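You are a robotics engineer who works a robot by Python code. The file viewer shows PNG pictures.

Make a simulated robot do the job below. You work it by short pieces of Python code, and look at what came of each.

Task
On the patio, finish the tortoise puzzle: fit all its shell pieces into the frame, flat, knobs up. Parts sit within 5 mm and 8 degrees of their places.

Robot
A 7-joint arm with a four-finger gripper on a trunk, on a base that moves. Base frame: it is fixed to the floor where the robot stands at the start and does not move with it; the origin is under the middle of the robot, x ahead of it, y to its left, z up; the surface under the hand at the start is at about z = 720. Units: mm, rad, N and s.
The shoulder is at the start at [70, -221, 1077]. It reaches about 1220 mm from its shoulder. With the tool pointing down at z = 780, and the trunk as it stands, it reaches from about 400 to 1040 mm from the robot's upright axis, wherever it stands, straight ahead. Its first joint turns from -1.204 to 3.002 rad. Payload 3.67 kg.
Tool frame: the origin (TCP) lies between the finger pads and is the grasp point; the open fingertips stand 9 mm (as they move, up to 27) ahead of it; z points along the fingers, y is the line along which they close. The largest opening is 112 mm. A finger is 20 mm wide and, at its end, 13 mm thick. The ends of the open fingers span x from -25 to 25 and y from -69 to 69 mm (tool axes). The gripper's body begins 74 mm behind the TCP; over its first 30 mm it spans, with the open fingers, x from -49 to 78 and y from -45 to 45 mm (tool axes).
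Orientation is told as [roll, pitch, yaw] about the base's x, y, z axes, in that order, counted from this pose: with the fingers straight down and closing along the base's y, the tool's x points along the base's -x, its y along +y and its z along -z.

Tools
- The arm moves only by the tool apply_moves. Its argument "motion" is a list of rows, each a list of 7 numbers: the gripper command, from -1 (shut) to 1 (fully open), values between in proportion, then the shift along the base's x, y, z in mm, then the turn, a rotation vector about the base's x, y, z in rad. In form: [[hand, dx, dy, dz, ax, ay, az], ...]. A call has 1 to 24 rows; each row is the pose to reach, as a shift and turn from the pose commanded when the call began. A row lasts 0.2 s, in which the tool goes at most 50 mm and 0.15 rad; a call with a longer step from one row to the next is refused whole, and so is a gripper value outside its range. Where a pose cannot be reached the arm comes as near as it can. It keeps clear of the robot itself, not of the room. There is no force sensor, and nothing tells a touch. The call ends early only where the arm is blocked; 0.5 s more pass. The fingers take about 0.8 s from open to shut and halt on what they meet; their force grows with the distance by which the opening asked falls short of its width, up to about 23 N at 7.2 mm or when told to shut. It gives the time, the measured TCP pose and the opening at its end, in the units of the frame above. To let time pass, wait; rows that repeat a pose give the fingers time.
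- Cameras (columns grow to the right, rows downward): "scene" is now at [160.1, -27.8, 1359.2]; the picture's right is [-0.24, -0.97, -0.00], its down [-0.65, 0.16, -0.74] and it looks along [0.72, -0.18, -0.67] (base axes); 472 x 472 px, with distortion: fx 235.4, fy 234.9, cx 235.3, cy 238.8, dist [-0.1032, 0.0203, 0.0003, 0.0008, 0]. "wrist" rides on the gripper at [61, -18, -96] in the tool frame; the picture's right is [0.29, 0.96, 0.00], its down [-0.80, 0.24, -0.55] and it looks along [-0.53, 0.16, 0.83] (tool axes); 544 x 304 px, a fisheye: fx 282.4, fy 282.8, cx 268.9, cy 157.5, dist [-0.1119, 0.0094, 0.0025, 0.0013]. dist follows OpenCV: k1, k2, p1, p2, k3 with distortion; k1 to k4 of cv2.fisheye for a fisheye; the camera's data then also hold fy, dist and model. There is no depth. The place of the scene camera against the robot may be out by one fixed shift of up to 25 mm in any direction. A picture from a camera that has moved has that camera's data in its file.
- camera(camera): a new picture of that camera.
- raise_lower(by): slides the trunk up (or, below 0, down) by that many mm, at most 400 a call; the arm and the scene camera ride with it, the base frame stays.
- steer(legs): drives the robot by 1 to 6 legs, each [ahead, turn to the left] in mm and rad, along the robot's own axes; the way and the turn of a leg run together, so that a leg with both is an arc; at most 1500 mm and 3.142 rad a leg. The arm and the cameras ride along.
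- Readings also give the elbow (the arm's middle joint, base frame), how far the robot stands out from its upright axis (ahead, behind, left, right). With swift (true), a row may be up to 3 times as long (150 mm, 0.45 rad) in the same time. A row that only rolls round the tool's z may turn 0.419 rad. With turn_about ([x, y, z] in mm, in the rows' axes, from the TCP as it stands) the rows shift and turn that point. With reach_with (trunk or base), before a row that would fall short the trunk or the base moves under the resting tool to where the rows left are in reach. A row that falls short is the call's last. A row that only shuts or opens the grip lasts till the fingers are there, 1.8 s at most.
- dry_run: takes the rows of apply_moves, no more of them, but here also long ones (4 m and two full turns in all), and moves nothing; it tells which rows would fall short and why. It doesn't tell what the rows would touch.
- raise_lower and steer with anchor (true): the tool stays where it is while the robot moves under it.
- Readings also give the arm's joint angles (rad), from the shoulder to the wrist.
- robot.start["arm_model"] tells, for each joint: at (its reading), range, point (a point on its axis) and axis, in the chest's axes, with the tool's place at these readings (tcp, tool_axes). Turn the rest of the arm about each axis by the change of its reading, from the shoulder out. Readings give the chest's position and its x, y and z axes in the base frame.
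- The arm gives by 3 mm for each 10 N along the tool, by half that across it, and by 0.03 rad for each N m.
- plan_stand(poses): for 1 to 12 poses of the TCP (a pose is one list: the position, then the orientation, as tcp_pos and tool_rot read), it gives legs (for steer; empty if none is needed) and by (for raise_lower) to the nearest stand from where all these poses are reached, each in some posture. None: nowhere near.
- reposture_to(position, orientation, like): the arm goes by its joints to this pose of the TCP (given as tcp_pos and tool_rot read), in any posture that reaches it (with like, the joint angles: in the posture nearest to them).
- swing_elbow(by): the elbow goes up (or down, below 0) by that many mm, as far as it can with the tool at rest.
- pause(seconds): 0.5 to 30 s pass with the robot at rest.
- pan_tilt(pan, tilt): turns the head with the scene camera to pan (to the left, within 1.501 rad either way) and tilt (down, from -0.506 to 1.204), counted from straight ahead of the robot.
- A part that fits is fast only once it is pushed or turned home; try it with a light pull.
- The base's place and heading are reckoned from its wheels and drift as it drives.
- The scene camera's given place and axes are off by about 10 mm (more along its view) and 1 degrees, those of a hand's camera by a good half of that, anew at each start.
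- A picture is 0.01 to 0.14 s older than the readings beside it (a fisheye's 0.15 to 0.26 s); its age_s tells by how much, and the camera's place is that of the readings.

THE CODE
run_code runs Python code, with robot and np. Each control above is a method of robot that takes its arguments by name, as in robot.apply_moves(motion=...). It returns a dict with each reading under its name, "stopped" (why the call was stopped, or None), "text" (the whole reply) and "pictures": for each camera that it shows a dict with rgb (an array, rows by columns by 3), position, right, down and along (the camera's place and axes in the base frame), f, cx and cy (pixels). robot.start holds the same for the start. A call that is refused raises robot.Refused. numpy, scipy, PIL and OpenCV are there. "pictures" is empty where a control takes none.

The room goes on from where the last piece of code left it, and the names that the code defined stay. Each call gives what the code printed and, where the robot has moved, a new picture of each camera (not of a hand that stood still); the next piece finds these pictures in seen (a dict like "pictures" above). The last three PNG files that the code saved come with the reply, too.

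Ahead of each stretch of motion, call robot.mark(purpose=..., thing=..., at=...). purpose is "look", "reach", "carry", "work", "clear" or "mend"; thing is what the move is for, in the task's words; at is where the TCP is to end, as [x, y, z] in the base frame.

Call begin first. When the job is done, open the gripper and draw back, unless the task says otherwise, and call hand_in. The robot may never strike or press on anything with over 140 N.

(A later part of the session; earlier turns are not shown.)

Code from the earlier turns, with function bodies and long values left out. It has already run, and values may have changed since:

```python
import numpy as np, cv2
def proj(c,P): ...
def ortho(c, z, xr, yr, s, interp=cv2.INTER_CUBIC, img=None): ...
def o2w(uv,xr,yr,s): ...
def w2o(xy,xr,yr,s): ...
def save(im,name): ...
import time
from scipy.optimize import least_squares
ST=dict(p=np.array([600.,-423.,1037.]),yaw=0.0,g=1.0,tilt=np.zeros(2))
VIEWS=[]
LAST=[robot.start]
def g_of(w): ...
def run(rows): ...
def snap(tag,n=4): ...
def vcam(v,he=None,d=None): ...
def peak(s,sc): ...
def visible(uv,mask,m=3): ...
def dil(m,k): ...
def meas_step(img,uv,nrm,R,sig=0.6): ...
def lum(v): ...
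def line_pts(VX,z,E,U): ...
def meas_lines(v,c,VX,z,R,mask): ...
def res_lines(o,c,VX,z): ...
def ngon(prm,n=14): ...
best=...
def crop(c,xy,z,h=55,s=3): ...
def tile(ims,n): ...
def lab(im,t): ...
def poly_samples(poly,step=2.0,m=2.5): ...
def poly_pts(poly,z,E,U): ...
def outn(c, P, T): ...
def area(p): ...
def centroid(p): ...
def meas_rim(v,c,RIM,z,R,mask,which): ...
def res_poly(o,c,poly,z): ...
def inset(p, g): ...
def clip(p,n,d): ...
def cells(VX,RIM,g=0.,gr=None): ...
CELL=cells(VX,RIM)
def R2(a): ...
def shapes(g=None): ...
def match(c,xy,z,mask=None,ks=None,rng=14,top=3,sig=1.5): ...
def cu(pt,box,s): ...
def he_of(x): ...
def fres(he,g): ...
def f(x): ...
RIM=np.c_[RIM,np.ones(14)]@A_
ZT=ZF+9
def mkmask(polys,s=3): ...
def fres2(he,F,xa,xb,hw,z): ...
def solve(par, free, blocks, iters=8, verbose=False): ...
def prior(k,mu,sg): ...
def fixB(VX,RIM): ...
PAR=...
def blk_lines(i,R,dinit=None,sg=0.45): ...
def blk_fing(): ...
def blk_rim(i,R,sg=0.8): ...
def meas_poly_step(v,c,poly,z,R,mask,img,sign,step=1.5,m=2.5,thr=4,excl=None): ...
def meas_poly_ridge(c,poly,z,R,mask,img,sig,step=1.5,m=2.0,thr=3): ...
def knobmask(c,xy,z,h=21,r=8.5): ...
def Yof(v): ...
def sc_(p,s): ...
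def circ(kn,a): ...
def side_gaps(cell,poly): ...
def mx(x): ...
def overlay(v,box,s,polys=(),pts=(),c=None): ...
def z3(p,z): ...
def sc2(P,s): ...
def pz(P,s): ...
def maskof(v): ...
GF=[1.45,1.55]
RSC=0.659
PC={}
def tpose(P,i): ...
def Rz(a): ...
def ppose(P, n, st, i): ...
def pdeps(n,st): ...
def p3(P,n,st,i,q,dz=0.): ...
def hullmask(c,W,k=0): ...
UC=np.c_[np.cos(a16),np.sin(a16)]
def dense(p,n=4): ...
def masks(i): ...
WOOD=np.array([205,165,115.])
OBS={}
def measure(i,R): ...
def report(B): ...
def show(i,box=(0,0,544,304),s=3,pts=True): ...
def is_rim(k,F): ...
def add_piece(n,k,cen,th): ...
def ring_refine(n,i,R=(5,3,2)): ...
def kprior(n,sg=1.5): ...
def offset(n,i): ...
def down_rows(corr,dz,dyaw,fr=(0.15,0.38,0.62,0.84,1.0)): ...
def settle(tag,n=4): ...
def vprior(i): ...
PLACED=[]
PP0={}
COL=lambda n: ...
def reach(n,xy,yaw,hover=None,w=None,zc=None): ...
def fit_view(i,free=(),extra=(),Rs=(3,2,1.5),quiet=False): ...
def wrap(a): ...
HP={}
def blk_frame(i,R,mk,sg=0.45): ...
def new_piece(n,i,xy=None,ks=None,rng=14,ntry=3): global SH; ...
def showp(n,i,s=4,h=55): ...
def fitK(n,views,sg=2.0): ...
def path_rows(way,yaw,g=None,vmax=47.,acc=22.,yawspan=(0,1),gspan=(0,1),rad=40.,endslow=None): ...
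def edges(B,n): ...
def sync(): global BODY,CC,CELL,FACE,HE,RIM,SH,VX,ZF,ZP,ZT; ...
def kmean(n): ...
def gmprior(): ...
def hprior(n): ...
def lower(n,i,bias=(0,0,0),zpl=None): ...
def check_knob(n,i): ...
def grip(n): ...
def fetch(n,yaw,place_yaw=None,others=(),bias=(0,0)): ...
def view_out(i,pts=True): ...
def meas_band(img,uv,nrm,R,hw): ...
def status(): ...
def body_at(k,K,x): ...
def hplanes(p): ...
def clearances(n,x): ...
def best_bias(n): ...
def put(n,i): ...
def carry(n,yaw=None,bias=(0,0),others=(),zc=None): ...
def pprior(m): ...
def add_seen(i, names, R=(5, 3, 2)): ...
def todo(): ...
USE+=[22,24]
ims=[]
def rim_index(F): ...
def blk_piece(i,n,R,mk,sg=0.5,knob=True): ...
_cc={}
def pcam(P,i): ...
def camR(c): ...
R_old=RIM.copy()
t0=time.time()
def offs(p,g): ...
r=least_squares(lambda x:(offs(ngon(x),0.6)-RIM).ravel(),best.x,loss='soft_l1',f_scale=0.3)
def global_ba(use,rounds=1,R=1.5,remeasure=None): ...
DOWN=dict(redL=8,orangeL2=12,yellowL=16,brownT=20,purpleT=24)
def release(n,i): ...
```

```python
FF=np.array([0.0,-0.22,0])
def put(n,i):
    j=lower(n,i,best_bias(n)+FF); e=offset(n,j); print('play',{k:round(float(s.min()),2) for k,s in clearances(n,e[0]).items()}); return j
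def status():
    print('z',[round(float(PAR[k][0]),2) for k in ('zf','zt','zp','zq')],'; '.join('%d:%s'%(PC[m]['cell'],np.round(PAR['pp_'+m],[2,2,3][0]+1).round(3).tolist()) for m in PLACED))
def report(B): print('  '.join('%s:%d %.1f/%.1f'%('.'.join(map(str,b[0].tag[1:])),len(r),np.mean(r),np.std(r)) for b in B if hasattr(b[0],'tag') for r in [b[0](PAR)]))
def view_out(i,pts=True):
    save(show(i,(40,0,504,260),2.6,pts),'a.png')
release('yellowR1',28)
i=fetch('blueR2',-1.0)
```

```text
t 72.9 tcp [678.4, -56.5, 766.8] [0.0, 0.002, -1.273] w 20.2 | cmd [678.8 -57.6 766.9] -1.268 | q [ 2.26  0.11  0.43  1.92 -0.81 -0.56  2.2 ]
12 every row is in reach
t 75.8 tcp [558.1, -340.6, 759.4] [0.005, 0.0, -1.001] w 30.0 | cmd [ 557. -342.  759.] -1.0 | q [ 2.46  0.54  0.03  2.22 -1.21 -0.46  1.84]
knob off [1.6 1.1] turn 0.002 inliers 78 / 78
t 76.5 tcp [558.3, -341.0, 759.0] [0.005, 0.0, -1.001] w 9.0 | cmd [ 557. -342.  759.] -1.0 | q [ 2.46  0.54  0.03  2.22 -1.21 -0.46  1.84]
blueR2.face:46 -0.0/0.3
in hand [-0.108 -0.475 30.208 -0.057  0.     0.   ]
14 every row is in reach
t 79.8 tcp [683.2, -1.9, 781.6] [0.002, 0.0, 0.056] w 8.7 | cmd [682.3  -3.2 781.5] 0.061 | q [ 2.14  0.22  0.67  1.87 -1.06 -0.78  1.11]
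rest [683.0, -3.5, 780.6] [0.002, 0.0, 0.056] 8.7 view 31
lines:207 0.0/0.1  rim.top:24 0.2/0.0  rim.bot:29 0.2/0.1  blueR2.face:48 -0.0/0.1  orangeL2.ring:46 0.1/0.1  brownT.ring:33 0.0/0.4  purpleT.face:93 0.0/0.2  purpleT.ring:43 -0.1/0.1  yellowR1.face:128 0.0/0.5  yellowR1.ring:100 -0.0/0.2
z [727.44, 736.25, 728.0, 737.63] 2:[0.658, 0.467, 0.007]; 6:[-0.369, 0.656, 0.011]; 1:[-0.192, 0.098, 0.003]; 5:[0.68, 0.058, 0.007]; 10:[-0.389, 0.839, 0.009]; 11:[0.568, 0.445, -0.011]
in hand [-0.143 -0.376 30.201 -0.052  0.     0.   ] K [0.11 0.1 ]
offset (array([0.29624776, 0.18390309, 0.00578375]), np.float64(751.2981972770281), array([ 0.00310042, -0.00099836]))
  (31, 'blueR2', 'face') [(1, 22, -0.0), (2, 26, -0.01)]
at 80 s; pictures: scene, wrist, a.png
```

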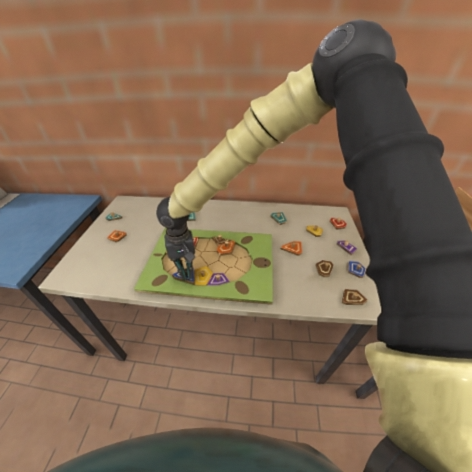

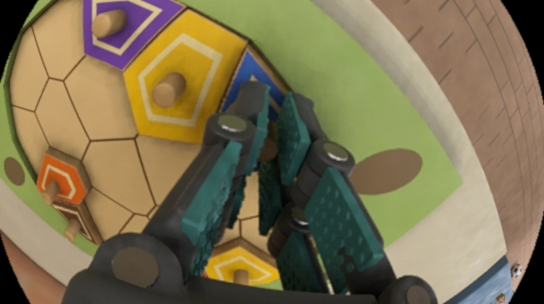

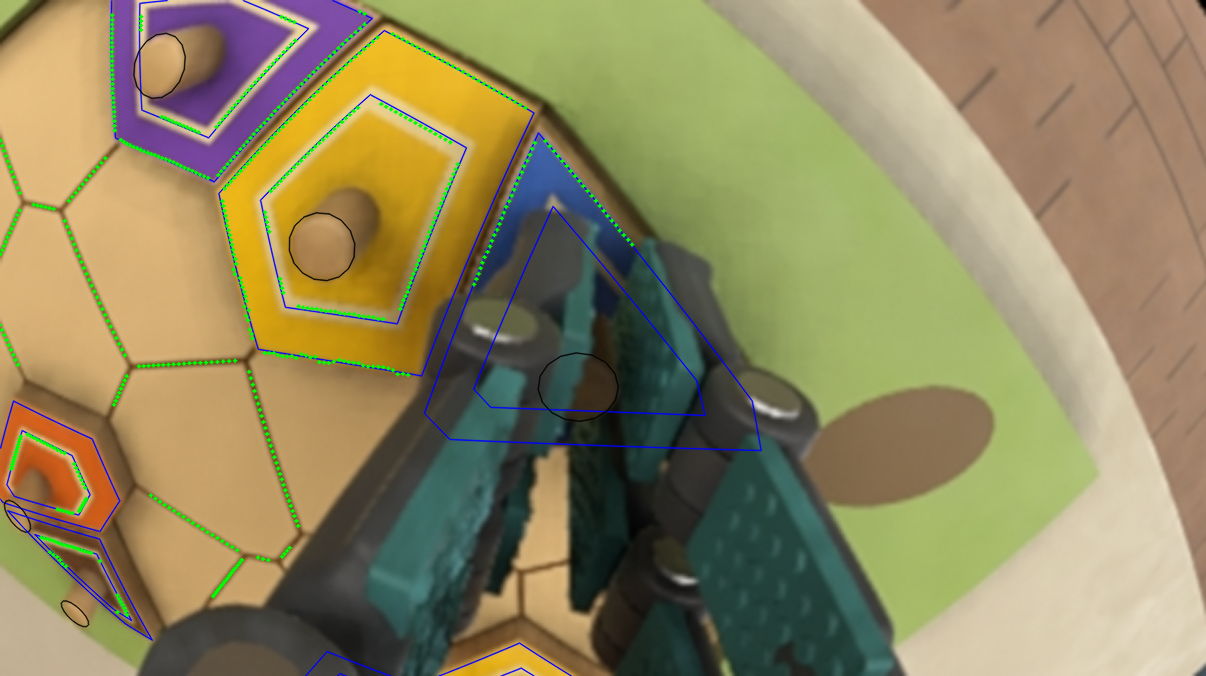

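```python
j=put('blueR2',31)
add_seen(30,['brownR1','blueR1','orangeR','yellowR2','tealR'])
for n_,vi,xy in (('brownR2',30,(486,-508)),('purpleR',30,(700,-628)),('redR',30,(842,-676))):
    try: new_piece(n_,vi,xy,ntry=3)
    except Exception as e: print(n_,'failed',e)
save(np.hstack([show(j,(40,0,504,260),2,False),cv2.resize(VIEWS[30]['rgb'],None,fx=520/304,fy=520/304,interpolation=cv2.INTER_CUBIC)]),'a.png')
save(np.hstack([showp(n_,30,2.5) for n_ in ('brownR2','purpleR','redR') if n_ in PC]),'b.png')
```

```text
aim [ 0.113  0.504 -0.003] {'rim': 0.92, 11: 0.92, -13: 0.98, -16: 1.53}
corr [-0.184  0.1   -1.565  0.     0.    -0.014]
t 81.5 tcp [682.2, -2.1, 768.8] [-0.001, 0.001, 0.048] w 8.7 | cmd [682.1  -3.1 766.9] 0.046 | q [ 2.13  0.21  0.66  1.86 -1.08 -0.76  1.12]
rest [682.2, -2.1, 768.8] [-0.001, 0.001, 0.048] 8.7 view 32
lines:181 0.0/0.1  rim.top:19 0.1/0.0  rim.bot:21 0.1/0.1  blueR2.face:48 0.1/0.2  orangeL2.ring:50 0.0/0.1  brownT.ring:31 0.0/0.6  purpleT.face:100 -0.0/0.2  purpleT.ring:50 -0.1/0.2  yellowR1.face:158 0.1/0.5  yellowR1.ring:97 0.0/0.2
d [-0.2095  0.2874 -0.2432  0.001   0.0024  0.001 ] [0.13   0.1016 0.1411 0.0008 0.0008 0.0008]
offset [-0.42   1.104 -0.003] top z 738.36 [0.0034 0.0001]
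slip [-0.156 -0.082 -0.003 -0.004 -0.     0.   ]
play {'rim': 0.13, 11: 1.46, -13: 1.27, -16: 2.3}
brownR2 view 30 [(8, 0.76, '164/164', [484.43, -513.0, -1.38]), (3, 0.4, '84/112', [483.5, -508.61, -1.39]), (4, 0.41, '60/78', [482.32, -513.14, -2.0])]
code12:23: RuntimeWarning: invalid value encountered in divide
  n=(-np.sin(gv),np.cos(gv)); resp=np.tanh(-(n[0]**2*xx+2*n[0]*n[1]*xy_+n[1]**2*yy)/sc)
purpleR failed tuple index out of range
redR failed tuple index out of range
at 82 s; pictures: scene, wrist, a.png, b.png
```

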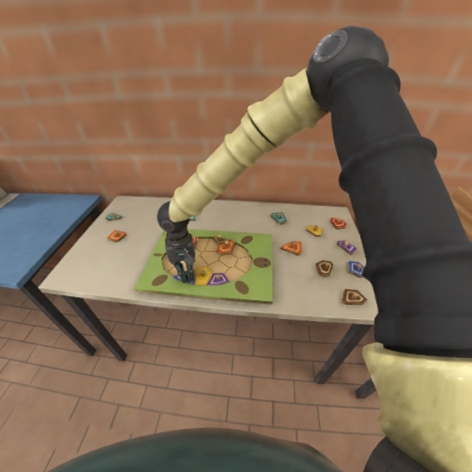

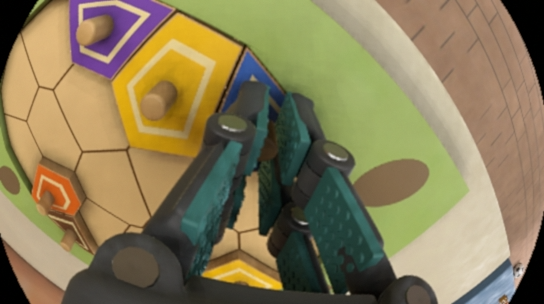

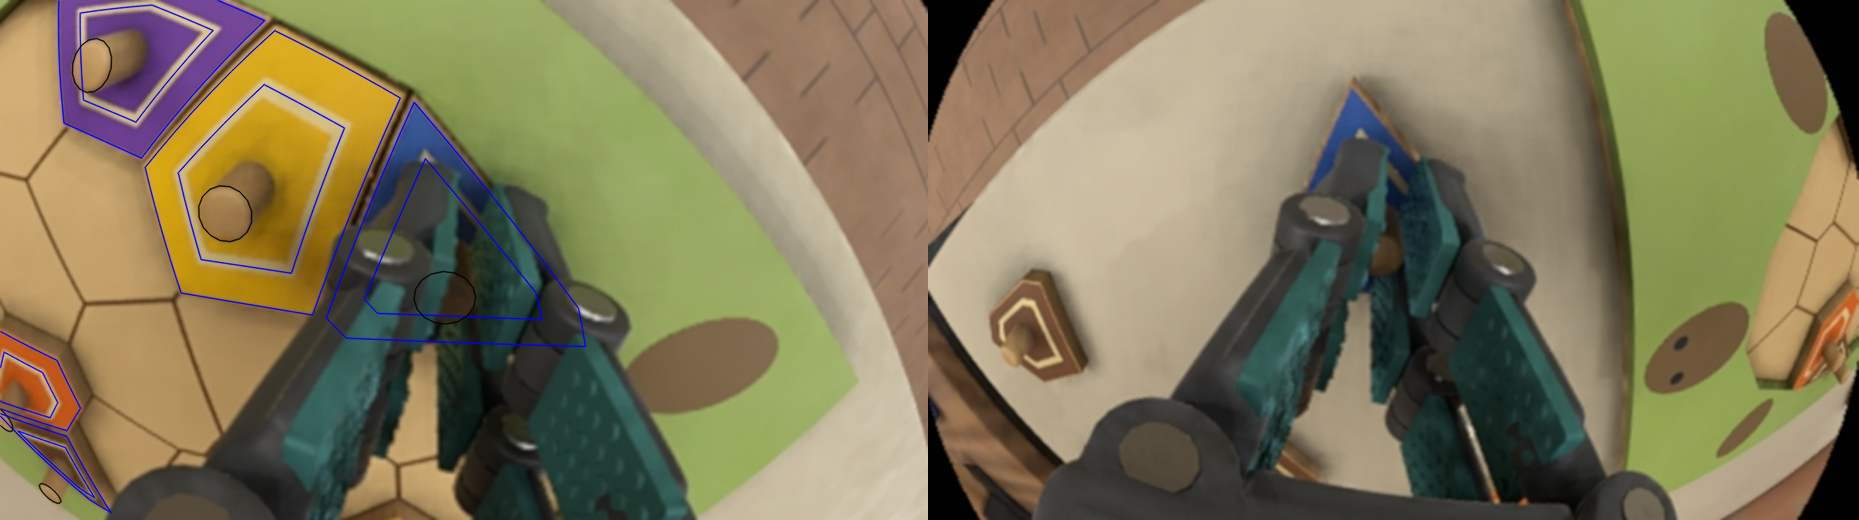

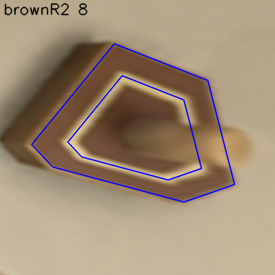

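```python
for m in ('purpleR','redR'):
    PC.pop(m,None); VIEWS[30]['st'].pop(m,None)
fitK('brownR2',[30],0.5); USE.append(30); VIEWS[30]['st'].pop('blueR2',None)
ZH=780.5
release('blueR2',32)
i=fetch('tealR',0.3)
```

```text
brownR2.face:109 0.0/0.1  brownR2.ring:55 -0.1/0.1
brownR2 K-mean [-0.17  0.02] pose [ 484.424 -512.885   -1.385]
t 82.6 tcp [682.5, -2.4, 767.1] [-0.001, 0.001, 0.048] w 19.9 | cmd [682.1  -3.1 766.9] 0.046 | q [ 2.13  0.21  0.66  1.86 -1.08 -0.76  1.13]
16 every row is in reach
t 86.3 tcp [950.4, -430.3, 758.5] [0.005, 0.001, 0.301] w 29.3 | cmd [ 950.6 -429.7  759. ] 0.3 | q [ 1.83  0.58  0.72  1.01 -0.96 -1.13 -0.11]
knob off [ 0.1 -0.2] turn -0.004 inliers 75 / 84
t 86.8 tcp [950.9, -429.4, 758.4] [0.007, -0.001, 0.301] w 9.2 | cmd [ 950.6 -429.7  759. ] 0.3 | q [ 1.83  0.58  0.72  1.01 -0.96 -1.13 -0.11]
tealR.face:70 0.1/0.5  tealR.ring:6 0.5/0.0
in hand [-4.3300e-01 -4.0200e-01  3.0316e+01  8.6300e-01  1.0000e-03 -1.0000e-03]
17 every row is in reach
t 90.6 tcp [736.1, 21.0, 780.2] [-0.002, -0.001, -0.862] w 8.7 | cmd [735.3  19.9 780.5] -0.867 | q [ 2.16  0.08  0.57  1.71 -0.81 -0.73  1.82]
rest [736.2, 20.9, 780.4] [-0.002, -0.001, -0.862] 8.7 view 35
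lines:146 -0.0/0.1  rim.top:75 0.0/0.1  rim.bot:60 0.1/0.1  tealR.face:101 0.1/0.2  tealR.ring:6 0.3/0.1  yellowL.ring:4 -0.6/0.2  purpleT.ring:54 -0.0/0.1  yellowR1.face:158 0.4/0.4  yellowR1.ring:90 -0.1/0.2  blueR2.face:152 0.0/0.2  blueR2.ring:86 -0.2/0.2
z [727.39, 736.22, 727.97, 737.59] 2:[0.568, 0.472, 0.007]; 6:[-0.41, 0.648, 0.01]; 1:[-0.269, 0.103, 0.003]; 5:[0.654, 0.0, 0.006]; 10:[-0.355, 0.768, 0.01]; 11:[0.554, 0.273, -0.013]; 12:[0.138, 1.257, -0.004]
in hand [-2.3100e-01 -2.4700e-01  3.0258e+01  9.0700e-01  1.0000e-03 -0.0000e+00] K [ 0.02 -0.01]
offset (array([0.58739662, 1.37964764, 0.04569115]), np.float64(749.9762598498506), array([0.00179258, 0.0012535 ]))
  (35, 'tealR', 'face') [(0, 27, -0.06), (1, 54, 0.19), (2, 4, 0.01), (4, 16, -0.02)]
  (35, 'tealR', 'ring') [(0, 6, 0.24)]
at 91 s; pictures: scene, wrist, a.png
```

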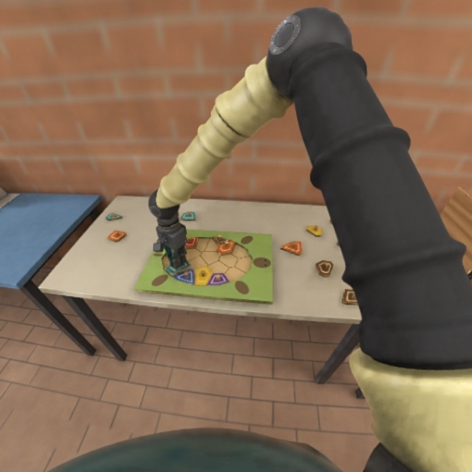

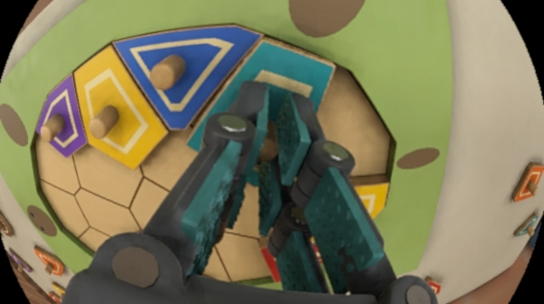

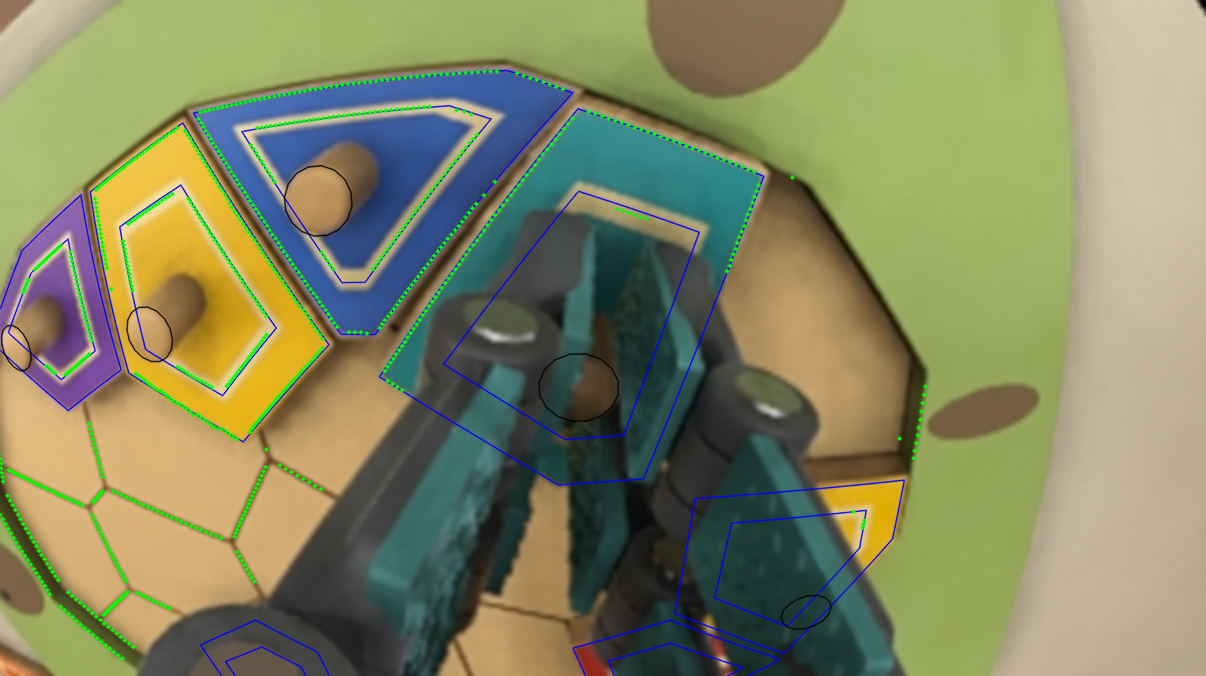

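```python
def put_ok(n,i):
    aim=best_bias(n); j=lower(n,i,aim+FF); e=offset(n,j); pl={k:round(float(s.min()),2) for k,s in clearances(n,e[0]).items()}; print('play',pl)
    r=np.concatenate([b[0](PAR) for b in OBS[j] if b[0].tag[1]==n]+[np.zeros(0)])
    ok=e[1]<739.2 and np.linalg.norm((e[0]-aim)[:2])<1.2 and abs(e[0][2]-aim[2])<0.02 and len(r)>20 and np.median(np.abs(r))<0.9
    if not ok: view_out(j,True); print('LOOK BEFORE RELEASE')
    return j,ok
def step(n,i,nxt,yaw,**kw):
    j,ok=put_ok(n,i)
    if not ok: return j
    release(n,j); print('---',nxt); return fetch(nxt,yaw,**kw)
def fit_view(i,free=(),extra=(),Rs=(3,2,1.5),quiet=True):
    for R in Rs:
        B=measure(i,R)+[vprior(i)]+list(extra); sd=solve(PAR,['d%d'%i]+list(free),B)
    sync(); return sd
def run(rows):
    r=None; done=np.zeros(6)
    for i in range(0,len(rows),24):
        ch=[[a[0],*map(float,np.array(a[1:])-done)] for a in rows[i:i+24]]
        r=robot.apply_moves(motion=ch); LAST[0]=r
        e=np.array(ch[-1][1:]); done+=e
        ST['p']=ST['p']+e[:3]; ST['yaw']+=e[5]; ST['g']=ch[-1][0]
        if r['stopped']: print('STOPPED',r['text']); raise RuntimeError('stopped')
    print('t',r['t'],r['tcp_pos'],r['tool_rot'],'w',r['gripper_width'],'cmd',ST['p'].round(1),round(ST['yaw'],3))
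    return r
def settle(tag,n=4):
    r=robot.pause(seconds=0.5); LAST[0]=r; i=snap(tag,n); VIEWS[i]['rest']=True; sync(); print('view',i,tag); return i
i=step('tealR',35,'orangeR',-0.8)
```

```text
aim [ 0.371  0.061 -0.   ] {'rim': 1.37, 12: 0.88, -14: 1.02, -15: 1.06, -16: 1.3}
corr [-0.217 -1.538 -0.289  0.     0.    -0.044]
t 92.4 [734.8, 17.9, 768.3] [-0.001, 0.0, -0.91] w 8.7 cmd [735.   18.4 766.9] -0.911
view 36 tealR down
offset [-0.37  -0.526 -0.003] top z 737.75 [0.0013 0.0008]
slip [-0.117  0.146  0.284 -0.     0.    -0.   ]
play {'rim': 1.36, 12: 0.26, -14: 1.84, -15: 1.38, -16: 0.91}
t 93.5 [735.0, 17.3, 766.8] [0.0, 0.001, -0.913] w 19.9 cmd [735.   18.4 766.9] -0.911
--- orangeR
15 every row is in reach
t 97.0 [750.3, -414.0, 759.0] [0.001, 0.0, -0.806] w 30.2 cmd [ 750.2 -414.6  759. ] -0.8
knob off [-0.5  0.2] turn -0.002 inliers 92 / 92
t 97.6 [750.1, -413.5, 758.8] [0.001, 0.0, -0.806] w 8.9 cmd [ 750.2 -414.6  759. ] -0.8
orangeR.face:91 -0.4/0.5  orangeR.ring:7 0.6/0.2
in hand [ 0.204 -0.307 29.653 -0.633 -0.    -0.   ]
16 every row is in reach
t 101.2 [772.6, 55.4, 781.0] [0.002, -0.003, 0.642] w 8.9 cmd [773.5  54.5 780.5] 0.637
view 39 orangeR over
lines:53 0.1/0.2  rim.top:16 0.1/0.1  rim.bot:18 -0.0/0.1  orangeR.face:89 -0.2/0.3  orangeR.ring:6 0.5/0.2  redL.face:134 0.2/0.1  redL.ring:73 0.0/0.2  yellowL.face:89 0.4/0.3  yellowL.ring:69 -0.1/0.3  blueR2.face:26 -0.1/0.2  tealR.face:123 0.1/0.2  tealR.ring:79 -0.1/0.3
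z [727.25, 736.07, 727.84, 737.45] 2:[0.588, 0.471, 0.007]; 6:[-0.428, 0.661, 0.01]; 1:[-0.353, 0.129, 0.004]; 5:[0.625, 0.028, 0.007]; 10:[-0.345, 0.757, 0.01]; 11:[0.537, 0.244, -0.013]; 12:[0.002, 1.212, -0.004]; 13:[-0.439, -0.689, -0.001]
in hand [-0.038 -0.254 29.842 -0.622  0.    -0.   ] K [0.11 0.08]
offset (array([-0.37430737,  0.09729063,  0.0183557 ]), np.float64(751.2169564555021), array([-0.00174399, -0.00191058]))
  (39, 'orangeR', 'face') [(1, 8, -0.22), (2, 5, -0.26), (3, 49, -0.02), (4, 12, -0.14), (5, 15, -0.31)]
  (39, 'orangeR', 'ring') [(3, 2, 0.47), (4, 4, 0.27)]
at 102 s; pictures: scene, wrist, a.png
```

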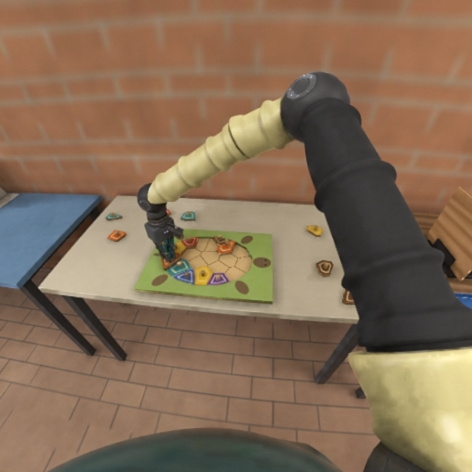

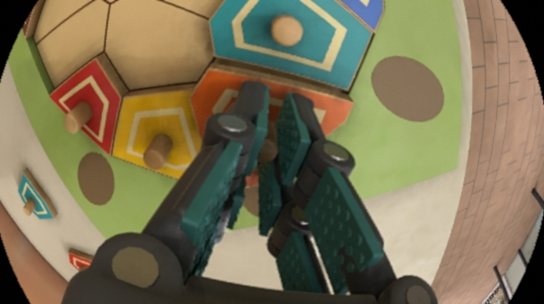

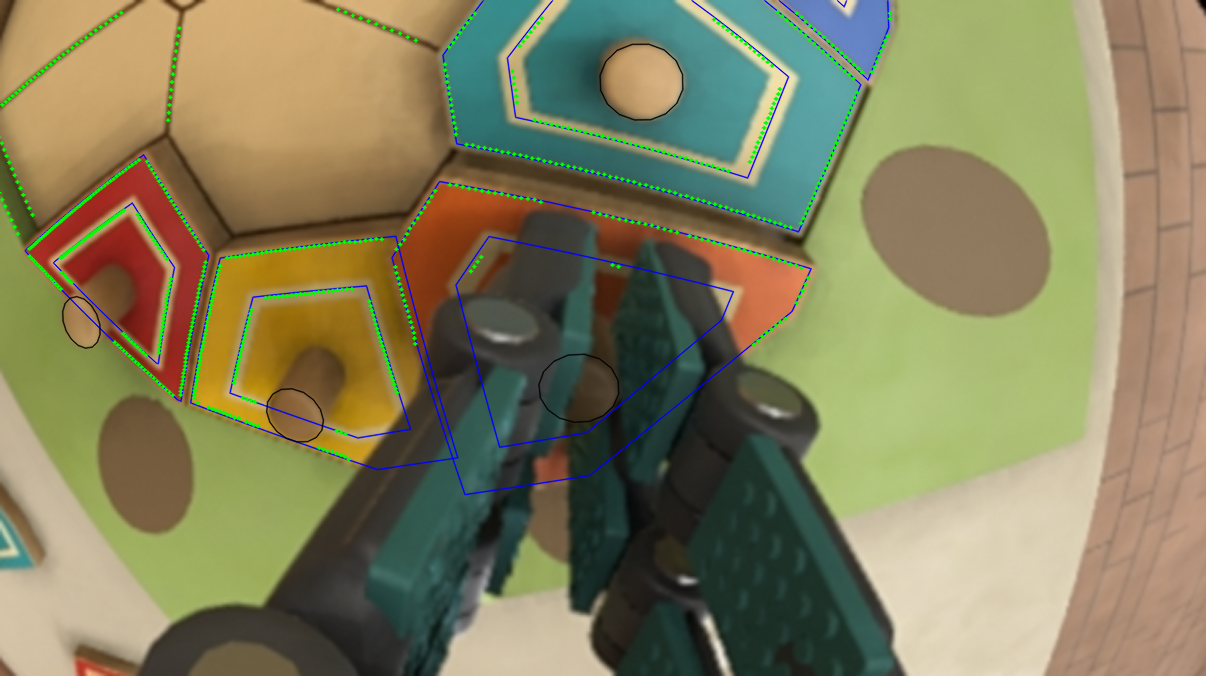

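```python
FF=np.array([0,-0.1,0])
for vi in (34,38): add_seen(vi,['brownR1','blueR1','yellowR2'])
i=step('orangeR',39,'blueR1',0.9)
save(np.vstack([np.hstack([VIEWS[k]['rgb'] for k in (34,38)]),np.hstack([VIEWS[k]['rgb'] for k in (26,len(VIEWS)-2)])]),'b.png')
```

```text
seen brownR1 in 38 [-0.61  0.13 -0.  ] 127 0.25
aim [-0.39  -0.087  0.004] {'rim': 1.11, 1: 1.15, 13: 1.44, -15: 1.34}
corr [-0.016 -0.284 -1.671  0.     0.    -0.015]
t 102.9 [773.7, 54.8, 768.8] [0.0, -0.002, 0.622] w 8.9 cmd [773.5  54.2 766.9] 0.622
view 40 orangeR down
offset [-0.645  0.124  0.   ] top z 737.76 [-0.0018 -0.0019]
slip [-0.255 -0.066  0.28   0.002  0.    -0.   ]
play {'rim': 0.72, 1: 1.44, 13: 1.45, -15: 1.66}
t 104.0 [774.2, 54.6, 767.5] [0.0, 0.0, 0.622] w 20.5 cmd [773.5  54.2 766.9] 0.622
--- blueR1
20 every row is in reach
t 108.5 [588.9, -596.0, 758.4] [-0.003, 0.004, 0.896] w 29.7 cmd [ 588.5 -598.   759. ] 0.9
knob off [0.7 1.7] turn 0.012 inliers 54 / 54
t 109.5 [589.7, -596.6, 759.4] [0.002, -0.004, 0.894] w 8.6 cmd [ 588.5 -598.   759. ] 0.9
blueR1.face:53 -0.3/0.6
in hand [ 5.5000e-02 -1.7700e-01  3.0043e+01  9.9900e-01  1.0000e-03 -0.0000e+00]
17 every row is in reach
t 114.1 [707.3, -106.5, 780.1] [-0.003, -0.002, -1.008] w 8.6 cmd [ 708.6 -107.2  780.5] -1.003
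view 43 blueR1 over
lines:122 0.0/0.1  rim.top:62 -0.2/0.2  rim.bot:33 -0.0/0.1  blueR1.face:54 -0.2/0.4  redL.ring:55 0.0/0.2  yellowL.ring:64 0.0/0.2  purpleT.face:92 0.0/0.2  purpleT.ring:74 0.1/0.2  yellowR1.face:80 0.2/0.2  yellowR1.ring:72 -0.1/0.2  blueR2.face:47 -0.3/0.1  blueR2.ring:13 0.1/0.3  tealR.face:117 0.3/0.3  tealR.ring:80 0.1/0.3  orangeR.ring:77 -0.0/0.1
z [727.19, 736.01, 727.8, 737.4] 2:[0.582, 0.483, 0.007]; 6:[-0.415, 0.689, 0.01]; 1:[-0.394, 0.112, 0.004]; 5:[0.611, 0.075, 0.007]; 10:[-0.336, 0.749, 0.009]; 11:[0.507, 0.209, -0.013]; 12:[-0.014, 1.141, -0.004]; 13:[-0.382, -0.75, -0.001]; 14:[-0.18, 0.13, 0.001]
in hand [-1.0000e-01 -2.9300e-01  2.9982e+01  9.9300e-01  1.0000e-03 -1.0000e-03] K [ 0.08 -0.02]
offset (array([-1.24253847,  0.90317836, -0.01252157]), np.float64(749.9187261301367), array([0.00276373, 0.00284878]))
  (43, 'blueR1', 'face') [(0, 6, -0.39), (1, 9, -0.26), (2, 21, 0.08), (3, 18, -0.24)]
at 115 s; pictures: scene, wrist, a.png, b.png
```

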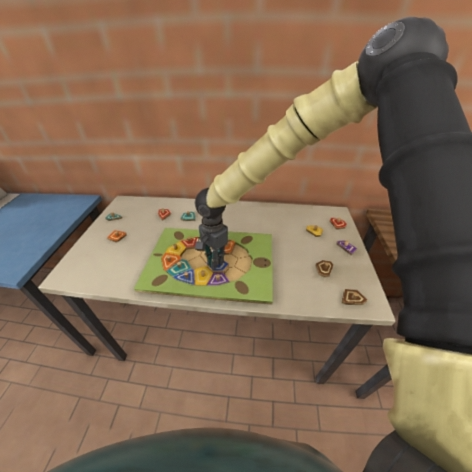

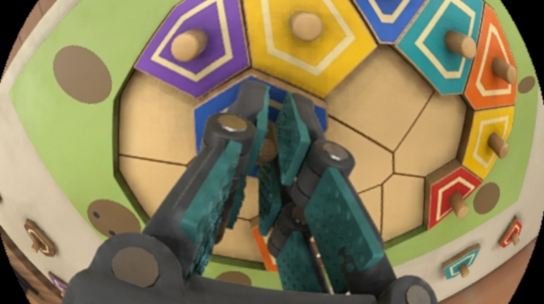

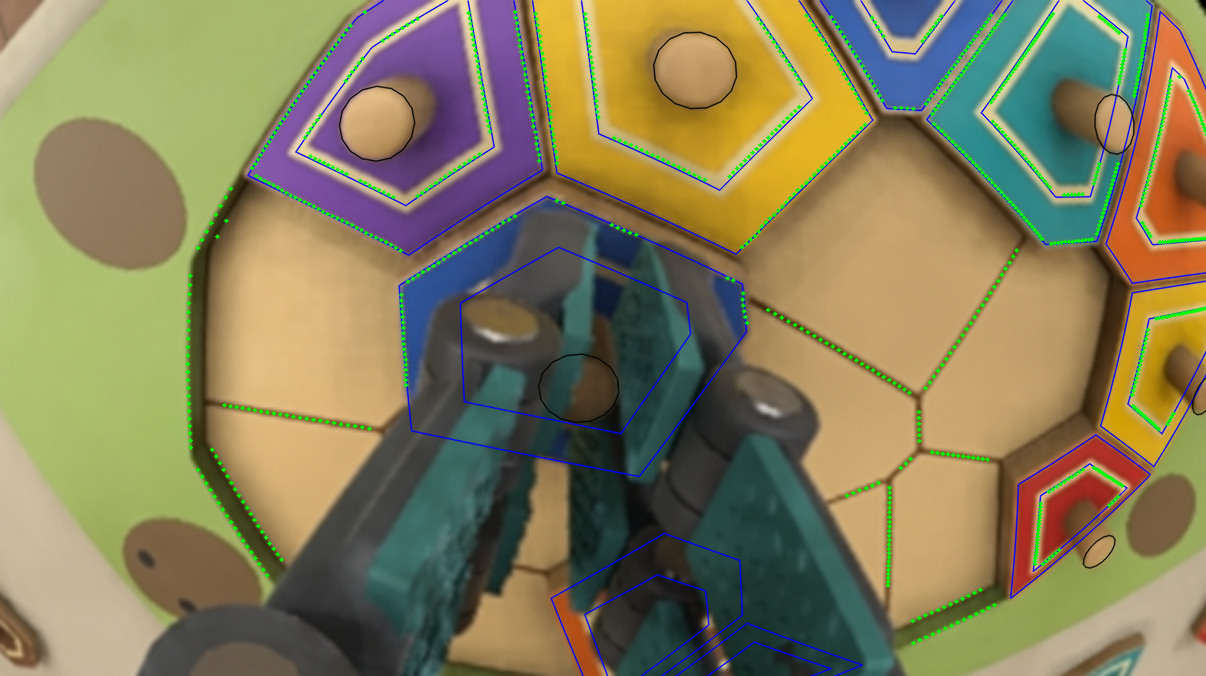

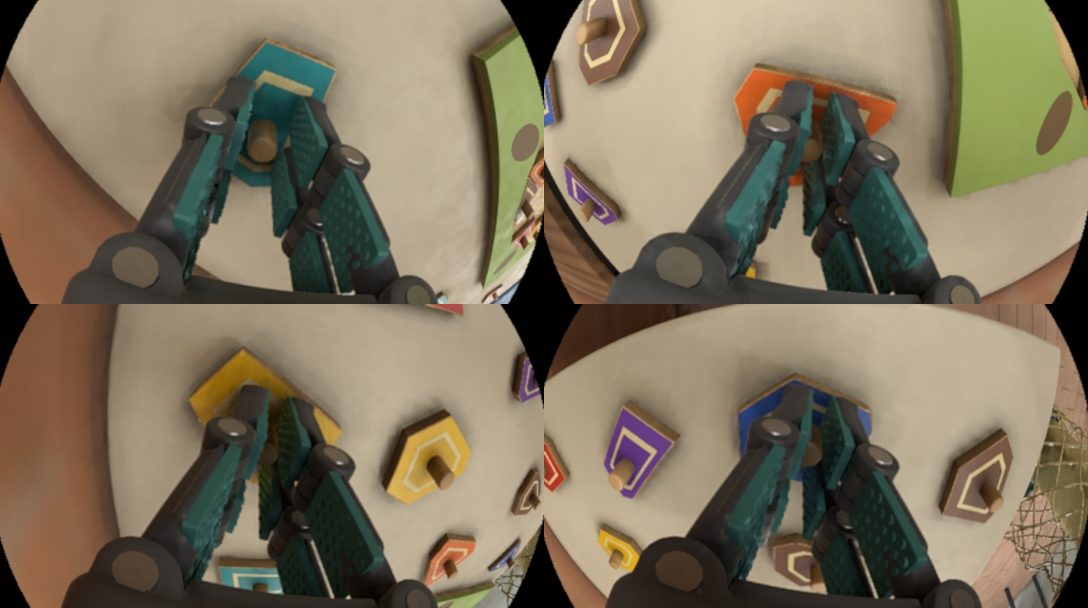

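```python
VIEWS[42]['st']={}; VIEWS[26]['st']={}; VIEWS[38]['st']={'brownR1':'table'}
new_piece('purpleR',42,(700,-628),ntry=2); add_seen(42,['brownR2','yellowR2','brownR1']); add_seen(38,['purpleR']); add_seen(26,['yellowR2']); USE+=[26,38,42]
global_ba(USE,1,remeasure=[26,38,42]); print({m:PAR['pt_'+m].round(2).tolist() for m in todo()})
i=step('blueR1',43,'brownR2',-0.8)
```

```text
purpleR view 42 [(3, 0.77, '205/206', [714.18, -623.24, -2.39]), (4, 0.47, '111/139', [709.9, -625.98, 0.76])]
seen brownR2 in 42 [ 1.29  2.81 -0.01] 194 0.23
seen yellowR2 in 42 [ 4.56  2.09 -0.01] 86 0.29
seen purpleR in 38 [-3.48 -2.62 -0.01] 136 0.17
seen yellowR2 in 26 [-4.06 -1.14 -0.01] 182 0.55
{'orangeL1': [978.67, 273.74, 0.66], 'tealT': [1052.81, -32.84, -0.72], 'redT': [1104.58, 80.46, 2.89], 'yellowR2': [827.22, -548.68, -0.18], 'brownR1': [623.67, -486.01, 0.4], 'blueR1': [588.86, -597.97, 1.9], 'brownR2': [484.18, -513.18, -1.38], 'purpleR': [711.08, -624.76, -2.39]}
aim [ 0.101 -0.257 -0.   ] {'rim': 45.18, -9: 1.23, 10: 1.6, 11: 1.07, -16: 1.52, -17: 1.35, -19: 1.08}
corr [ 1.316 -1.25  -0.402  0.     0.     0.014]
t 116.0 [709.3, -108.2, 768.7] [-0.001, 0.0, -0.988] w 8.6 cmd [ 709.9 -108.5  766.9] -0.989
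view 44 blueR1 down
offset [ 0.631 -0.351  0.004] top z 737.69 [0.0009 0.0008]
slip [-0.044  0.1   -0.12  -0.004  0.    -0.   ]
play {'rim': 45.75, -9: 1.48, 10: 2.19, 11: 1.23, -16: 1.33, -17: 0.8, -19: 0.58}
t 117.1 [709.7, -107.9, 767.0] [0.0, 0.0, -0.988] w 20.1 cmd [ 709.9 -108.5  766.9] -0.989
--- brownR2
16 every row is in reach
t 120.8 [482.9, -513.8, 758.5] [0.002, -0.001, -0.8] w 29.0 cmd [ 484.2 -513.2  759. ] -0.8
knob off [-0.5 -0.7] turn 0.008 inliers 67 / 69
t 121.6 [483.4, -513.9, 758.7] [0.002, 0.001, -0.8] w 9.1 cmd [ 484.2 -513.2  759. ] -0.8
brownR2.face:70 -0.3/0.4
in hand [ 8.900e-02 -5.800e-02  2.976e+01 -6.130e-01  0.000e+00 -1.000e-03]
14 every row is in reach
t 124.8 [704.3, -210.0, 780.8] [0.001, 0.003, 0.613] w 9.1 cmd [ 704.4 -211.   780.5] 0.617
view 47 brownR2 over
rim.top:39 -0.0/0.3  brownR2.face:71 -0.4/0.5  purpleT.ring:56 0.0/0.2  yellowR1.ring:39 0.0/0.2  blueR2.ring:17 -0.3/0.2
z [727.16, 735.98, 727.84, 737.36] 2:[0.561, 0.52, 0.008]; 6:[-0.364, 0.695, 0.01]; 1:[-0.44, 0.135, 0.005]; 5:[0.644, 0.139, 0.007]; 10:[-0.307, 0.633, 0.01]; 11:[0.498, 0.089, -0.012]; 12:[-0.031, 1.015, -0.004]; 13:[-0.429, -0.797, -0.001]; 14:[-0.189, 0.135, 0.002]; 18:[0.645, -0.33, 0.001]
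in hand [-5.3000e-02 -1.7100e-01  2.9756e+01 -6.1700e-01  0.0000e+00 -1.0000e-03] K [ 0.16 -0.14]
offset (array([-0.83317173,  0.75400058, -0.00478699]), np.float64(750.6115279999584), array([0.00268872, 0.00024523]))
  (47, 'brownR2', 'face') [(0, 7, 0.25), (1, 24, -0.24), (2, 15, -0.01), (3, 9, -0.7), (5, 16, -0.55)]
at 125 s; pictures: scene, wrist, a.png
```

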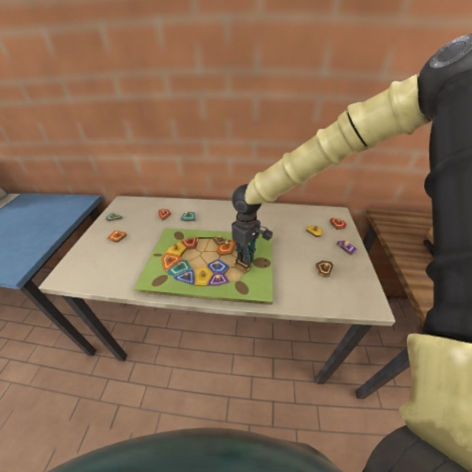

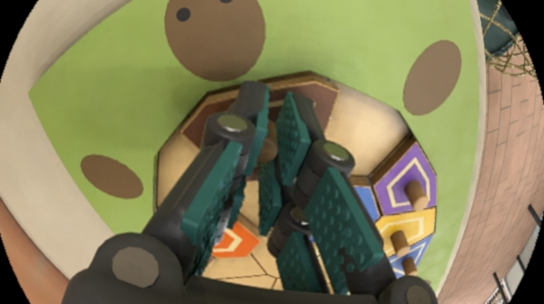

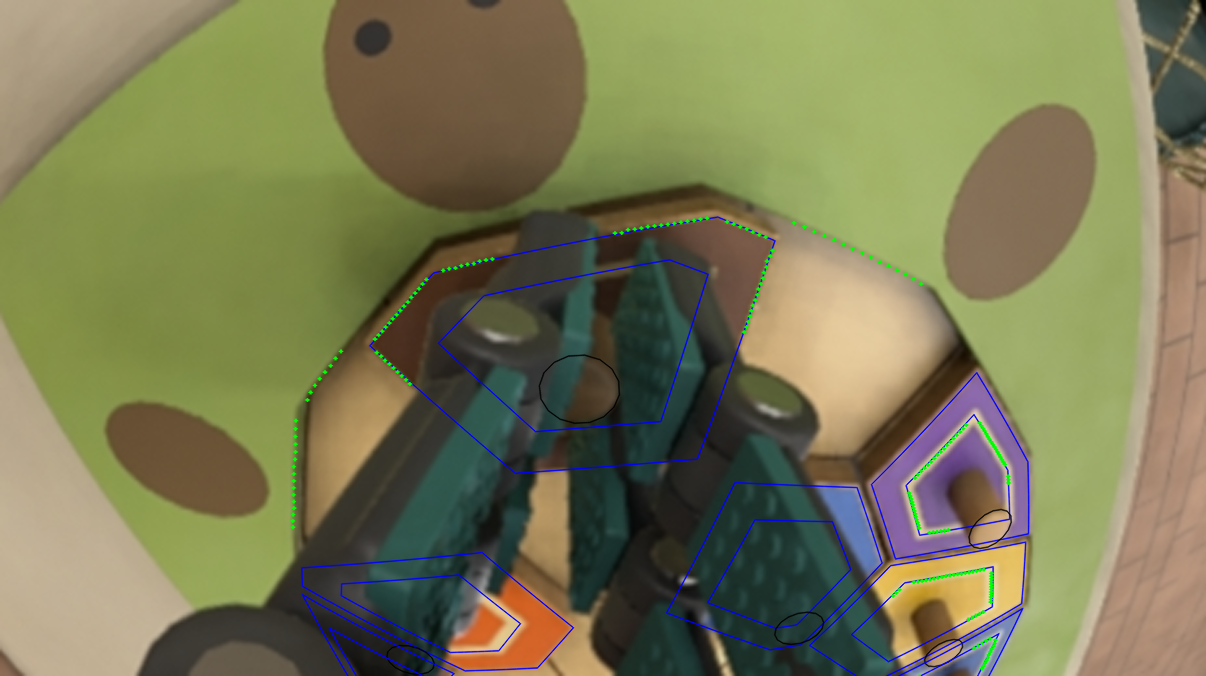

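```python
xr=(500,1000); yr=(-370,210); acc=np.zeros((500*2,580*2)); cnt=acc.copy()
for i_ in (0,1,2,7,11,19,23,27,31,35,39,43,47):
    v=VIEWS[i_]; c=pcam(PAR,i_); mk=masks(i_); f=v['rgb'].astype(np.float32); vis=(~dil(mk['g']|mk['kn']|mk['hand'],4)).astype(np.float32)
    br=((f[...,0]-f[...,1])/(f.sum(2)+1)>0.015).astype(np.float32)
    w=ortho(c,ZT,xr,yr,2,cv2.INTER_NEAREST,vis); acc+=w*ortho(c,ZT,xr,yr,2,cv2.INTER_LINEAR,br); cnt+=w
bm=((acc/np.maximum(cnt,1e-6)>0.5)&(cnt>0)).astype(np.uint8); rm=np.zeros_like(bm); cv2.fillPoly(rm,[np.round(w2o(offs(RIM,2.5),xr,yr,2)).astype(np.int32)],1); bm[rm>0]=0
ELL=[]
for cn in cv2.findContours(bm,cv2.RETR_LIST,cv2.CHAIN_APPROX_NONE)[0]:
    if 600<cv2.contourArea(cn)<14000:
        W=o2w(cn[:,0,:].astype(float),xr,yr,2); (cx,cy),(a_,b_),an=cv2.fitEllipse(W.astype(np.float32))
        if np.linalg.norm(np.array([cx,cy])-PAR['ng'][:2])<215 and abs(cv2.contourArea(cn)/4/(np.pi*a_*b_/4)-1)<0.08:
            k='el%d'%len(ELL); ELL.append(k); PAR[k]=np.array([cx,cy,a_/2,b_/2,np.radians(an)]); print(k,PAR[k].round(2))
PAR['ze']=np.array([0.2])
def ell_pts(x,z,a):
    q=np.c_[x[2]*np.cos(a),x[3]*np.sin(a)]@R2(x[4]).T+x[:2]; t=np.c_[-x[2]*np.sin(a),x[3]*np.cos(a)]@R2(x[4]).T
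    return z3(q,z),z3(t/np.linalg.norm(t,axis=1,keepdims=True),0)
def blk_ell(i,R,mk):
    v=VIEWS[i]; c=pcam(PAR,i); f=v['rgb'].astype(np.float32); img=f@np.array([0.15,0.95,0.1],np.float32); m=dil(mk['g']|mk['kn']|mk['hand']|mk['body'],4); out=[]; no,d=hplanes(RIM)
    for k in ELL:
        a=np.linspace(0,2*np.pi,int((PAR[k][2]+PAR[k][3])*1.1),endpoint=False); W,T=ell_pts(PAR[k],ZT+PAR['ze'][0],a); q=(W-c['position'])@camR(c); dist=np.linalg.norm(q,axis=1)
        if (q[:,2]/dist).min()<0.4 or dist.mean()>450: continue
        uv,nn=outn(c,W,T); ok=visible(uv,m,4)&((W[:,:2]@no.T-d).max(1)>dist/282*4)
        if ok.sum()<6: continue
        mm,am=meas_step(img,uv[ok],nn[ok],R); g=am>5
        if g.sum()<6: continue
        o=dict(a=a[ok][g],m=mm[g],n=nn[ok][g],E=np.zeros(g.sum(),int))
        fn=lambda P,o=o,k=k:((proj(pcam(P,i),ell_pts(P[k],P['zt'][0]+P['ze'][0],o['a'])[0])-o['m'])*o['n']).sum(1)/0.5
        fn.o=o; fn.tag=(i,k); out.append((fn,['he','d%d'%i,k,'zt','ze'],1.0))
    return out
def measure(i,R):
    mk=masks(i); B=blk_frame(i,R,mk)+blk_ell(i,R,mk)
    for n in VIEWS[i].get('st',{}): B+=blk_piece(i,n,R,mk)
    OBS[i]=B; return B
for R in (3,2):
    B=[]
    for i_ in USE: B+=blk_ell(i_,R,masks(i_))
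    solve(PAR,ELL,B)
t0=time.time(); global_ba(USE,1); print(time.time()-t0,PAR['ze']); status(); measure(47,1.5); report(OBS[47]); edges(OBS[47],'brownR2'); print(offset('brownR2',47),PAR['ph_brownR2'].round(2))
```

```text
el0 [ 601.37 -172.5    18.29   29.08    1.9 ]
el1 [6.8952e+02 8.9400e+01 1.8170e+01 2.8980e+01 5.8000e-01]
el2 [ 691.49 -268.55   25.12   31.35    2.81]
el3 [815.03  97.84   7.32  18.1    2.82]
el4 [ 8.2137e+02 -2.4671e+02  1.8400e+01  2.9310e+01  5.8000e-01]
el5 [909.83  15.12  18.34  29.39   1.91]
8.709313869476318 [0.22300938]
z [727.17, 735.99, 727.83, 737.32] 2:[0.631, 0.417, 0.007]; 6:[-0.407, 0.587, 0.01]; 1:[-0.362, 0.068, 0.004]; 5:[0.598, 0.026, 0.006]; 10:[-0.293, 0.689, 0.009]; 11:[0.515, 0.124, -0.013]; 12:[0.045, 1.045, -0.005]; 13:[-0.36, -0.784, -0.002]; 14:[-0.117, 0.132, 0.001]; 18:[0.639, -0.305, 0.0]
rim.top:39 -0.0/0.3  el0:53 -0.0/0.2  el2:40 -0.2/0.4  el4:53 0.1/0.2  brownR2.face:71 -0.4/0.5  purpleT.ring:56 -0.0/0.2  yellowR1.ring:39 0.1/0.2  blueR2.ring:17 -0.3/0.2
  (47, 'brownR2', 'face') [(0, 7, 0.24), (1, 24, -0.24), (2, 15, -0.02), (3, 9, -0.81), (5, 16, -0.38)]
(array([-0.94709611,  0.77522736, -0.00613227]), np.float64(750.5701746048071), array([1.65455345e-03, 3.64687401e-05])) [-0.06 -0.18 29.73 -0.62  0.   -0.  ]
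at 125 s; pictures: none, as the robot has not moved
```

```python
def report(B):
    r=[(b[0].tag[1:],b[0](PAR)) for b in B if hasattr(b[0],'tag')]
    print('pts',sum(len(x) for _,x in r),'poor:',['%s:%d %.1f/%.1f'%('.'.join(map(str,t)),len(x),x.mean(),x.std()) for t,x in r if abs(x.mean())>0.45 or x.std()>0.6])
i=step('brownR2',47,'brownR1',0.5)
```

```text
aim [0. 0. 0.] {'rim': 1.2, -7: 1.35, -9: 1.35, -19: 1.35}
corr [ 0.947 -0.875 -1.145  0.     0.     0.005]
t 126.4 [705.9, -211.1, 768.4] [-0.002, 0.004, 0.62] w 9.1 cmd [ 705.4 -211.9  766.9] 0.621
view 48 brownR2 down
offset [ 0.555 -0.206  0.002] top z 738.03 [ 0.0016 -0.0003]
slip [-0.034 -0.    -0.272  0.003 -0.    -0.   ]
play {'rim': 0.93, -7: 0.75, -9: 1.81, -19: 1.19}
t 127.5 [706.8, -211.8, 767.6] [0.0, 0.002, 0.62] w 19.8 cmd [ 705.4 -211.9  766.9] 0.621
--- brownR1
12 every row is in reach
t 130.5 [623.5, -485.4, 759.2] [0.002, 0.003, 0.5] w 29.6 cmd [ 624.  -486.1  759. ] 0.5
knob off [-0.6  0.3] turn -0.005 inliers 57 / 61
t 131.3 [623.9, -485.9, 759.6] [0.002, 0.003, 0.5] w 8.9 cmd [ 624.  -486.1  759. ] 0.5
pts 75 poor: []
in hand [ 4.0600e-01 -3.5400e-01  3.0215e+01 -1.0000e-01 -1.0000e-03 -1.0000e-03]
17 every row is in reach
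t 135.3 [796.2, -21.1, 780.5] [-0.004, 0.005, 0.096] w 8.9 cmd [796.2 -21.5 780.5] 0.096
view 51 brownR1 over
pts 914 poor: []
z [727.1, 735.92, 727.77, 737.25] 2:[0.658, 0.359, 0.007]; 6:[-0.399, 0.53, 0.01]; 1:[-0.32, 0.022, 0.004]; 5:[0.794, -0.138, 0.003]; 10:[-0.302, 0.668, 0.009]; 11:[0.504, 0.106, -0.013]; 12:[0.053, 1.044, -0.005]; 13:[-0.353, -0.829, -0.003]; 14:[-0.031, 0.071, 0.0]; 18:[0.606, -0.318, -0.0]; 8:[0.568, -0.225, 0.004]
in hand [ 1.5900e-01 -4.0300e-01  3.0254e+01 -1.0800e-01 -0.0000e+00 -1.0000e-03] K [0.17 0.18]
offset (array([-1.30570106, -0.08188199, -0.01194923]), np.float64(750.0035297359092), array([0.00182241, 0.00294268]))
  (51, 'brownR1', 'face') [(1, 10, -0.23), (2, 13, 0.15), (3, 27, -0.26), (4, 11, 0.41), (5, 14, -0.13)]
at 136 s; pictures: scene, wrist, a.png
```

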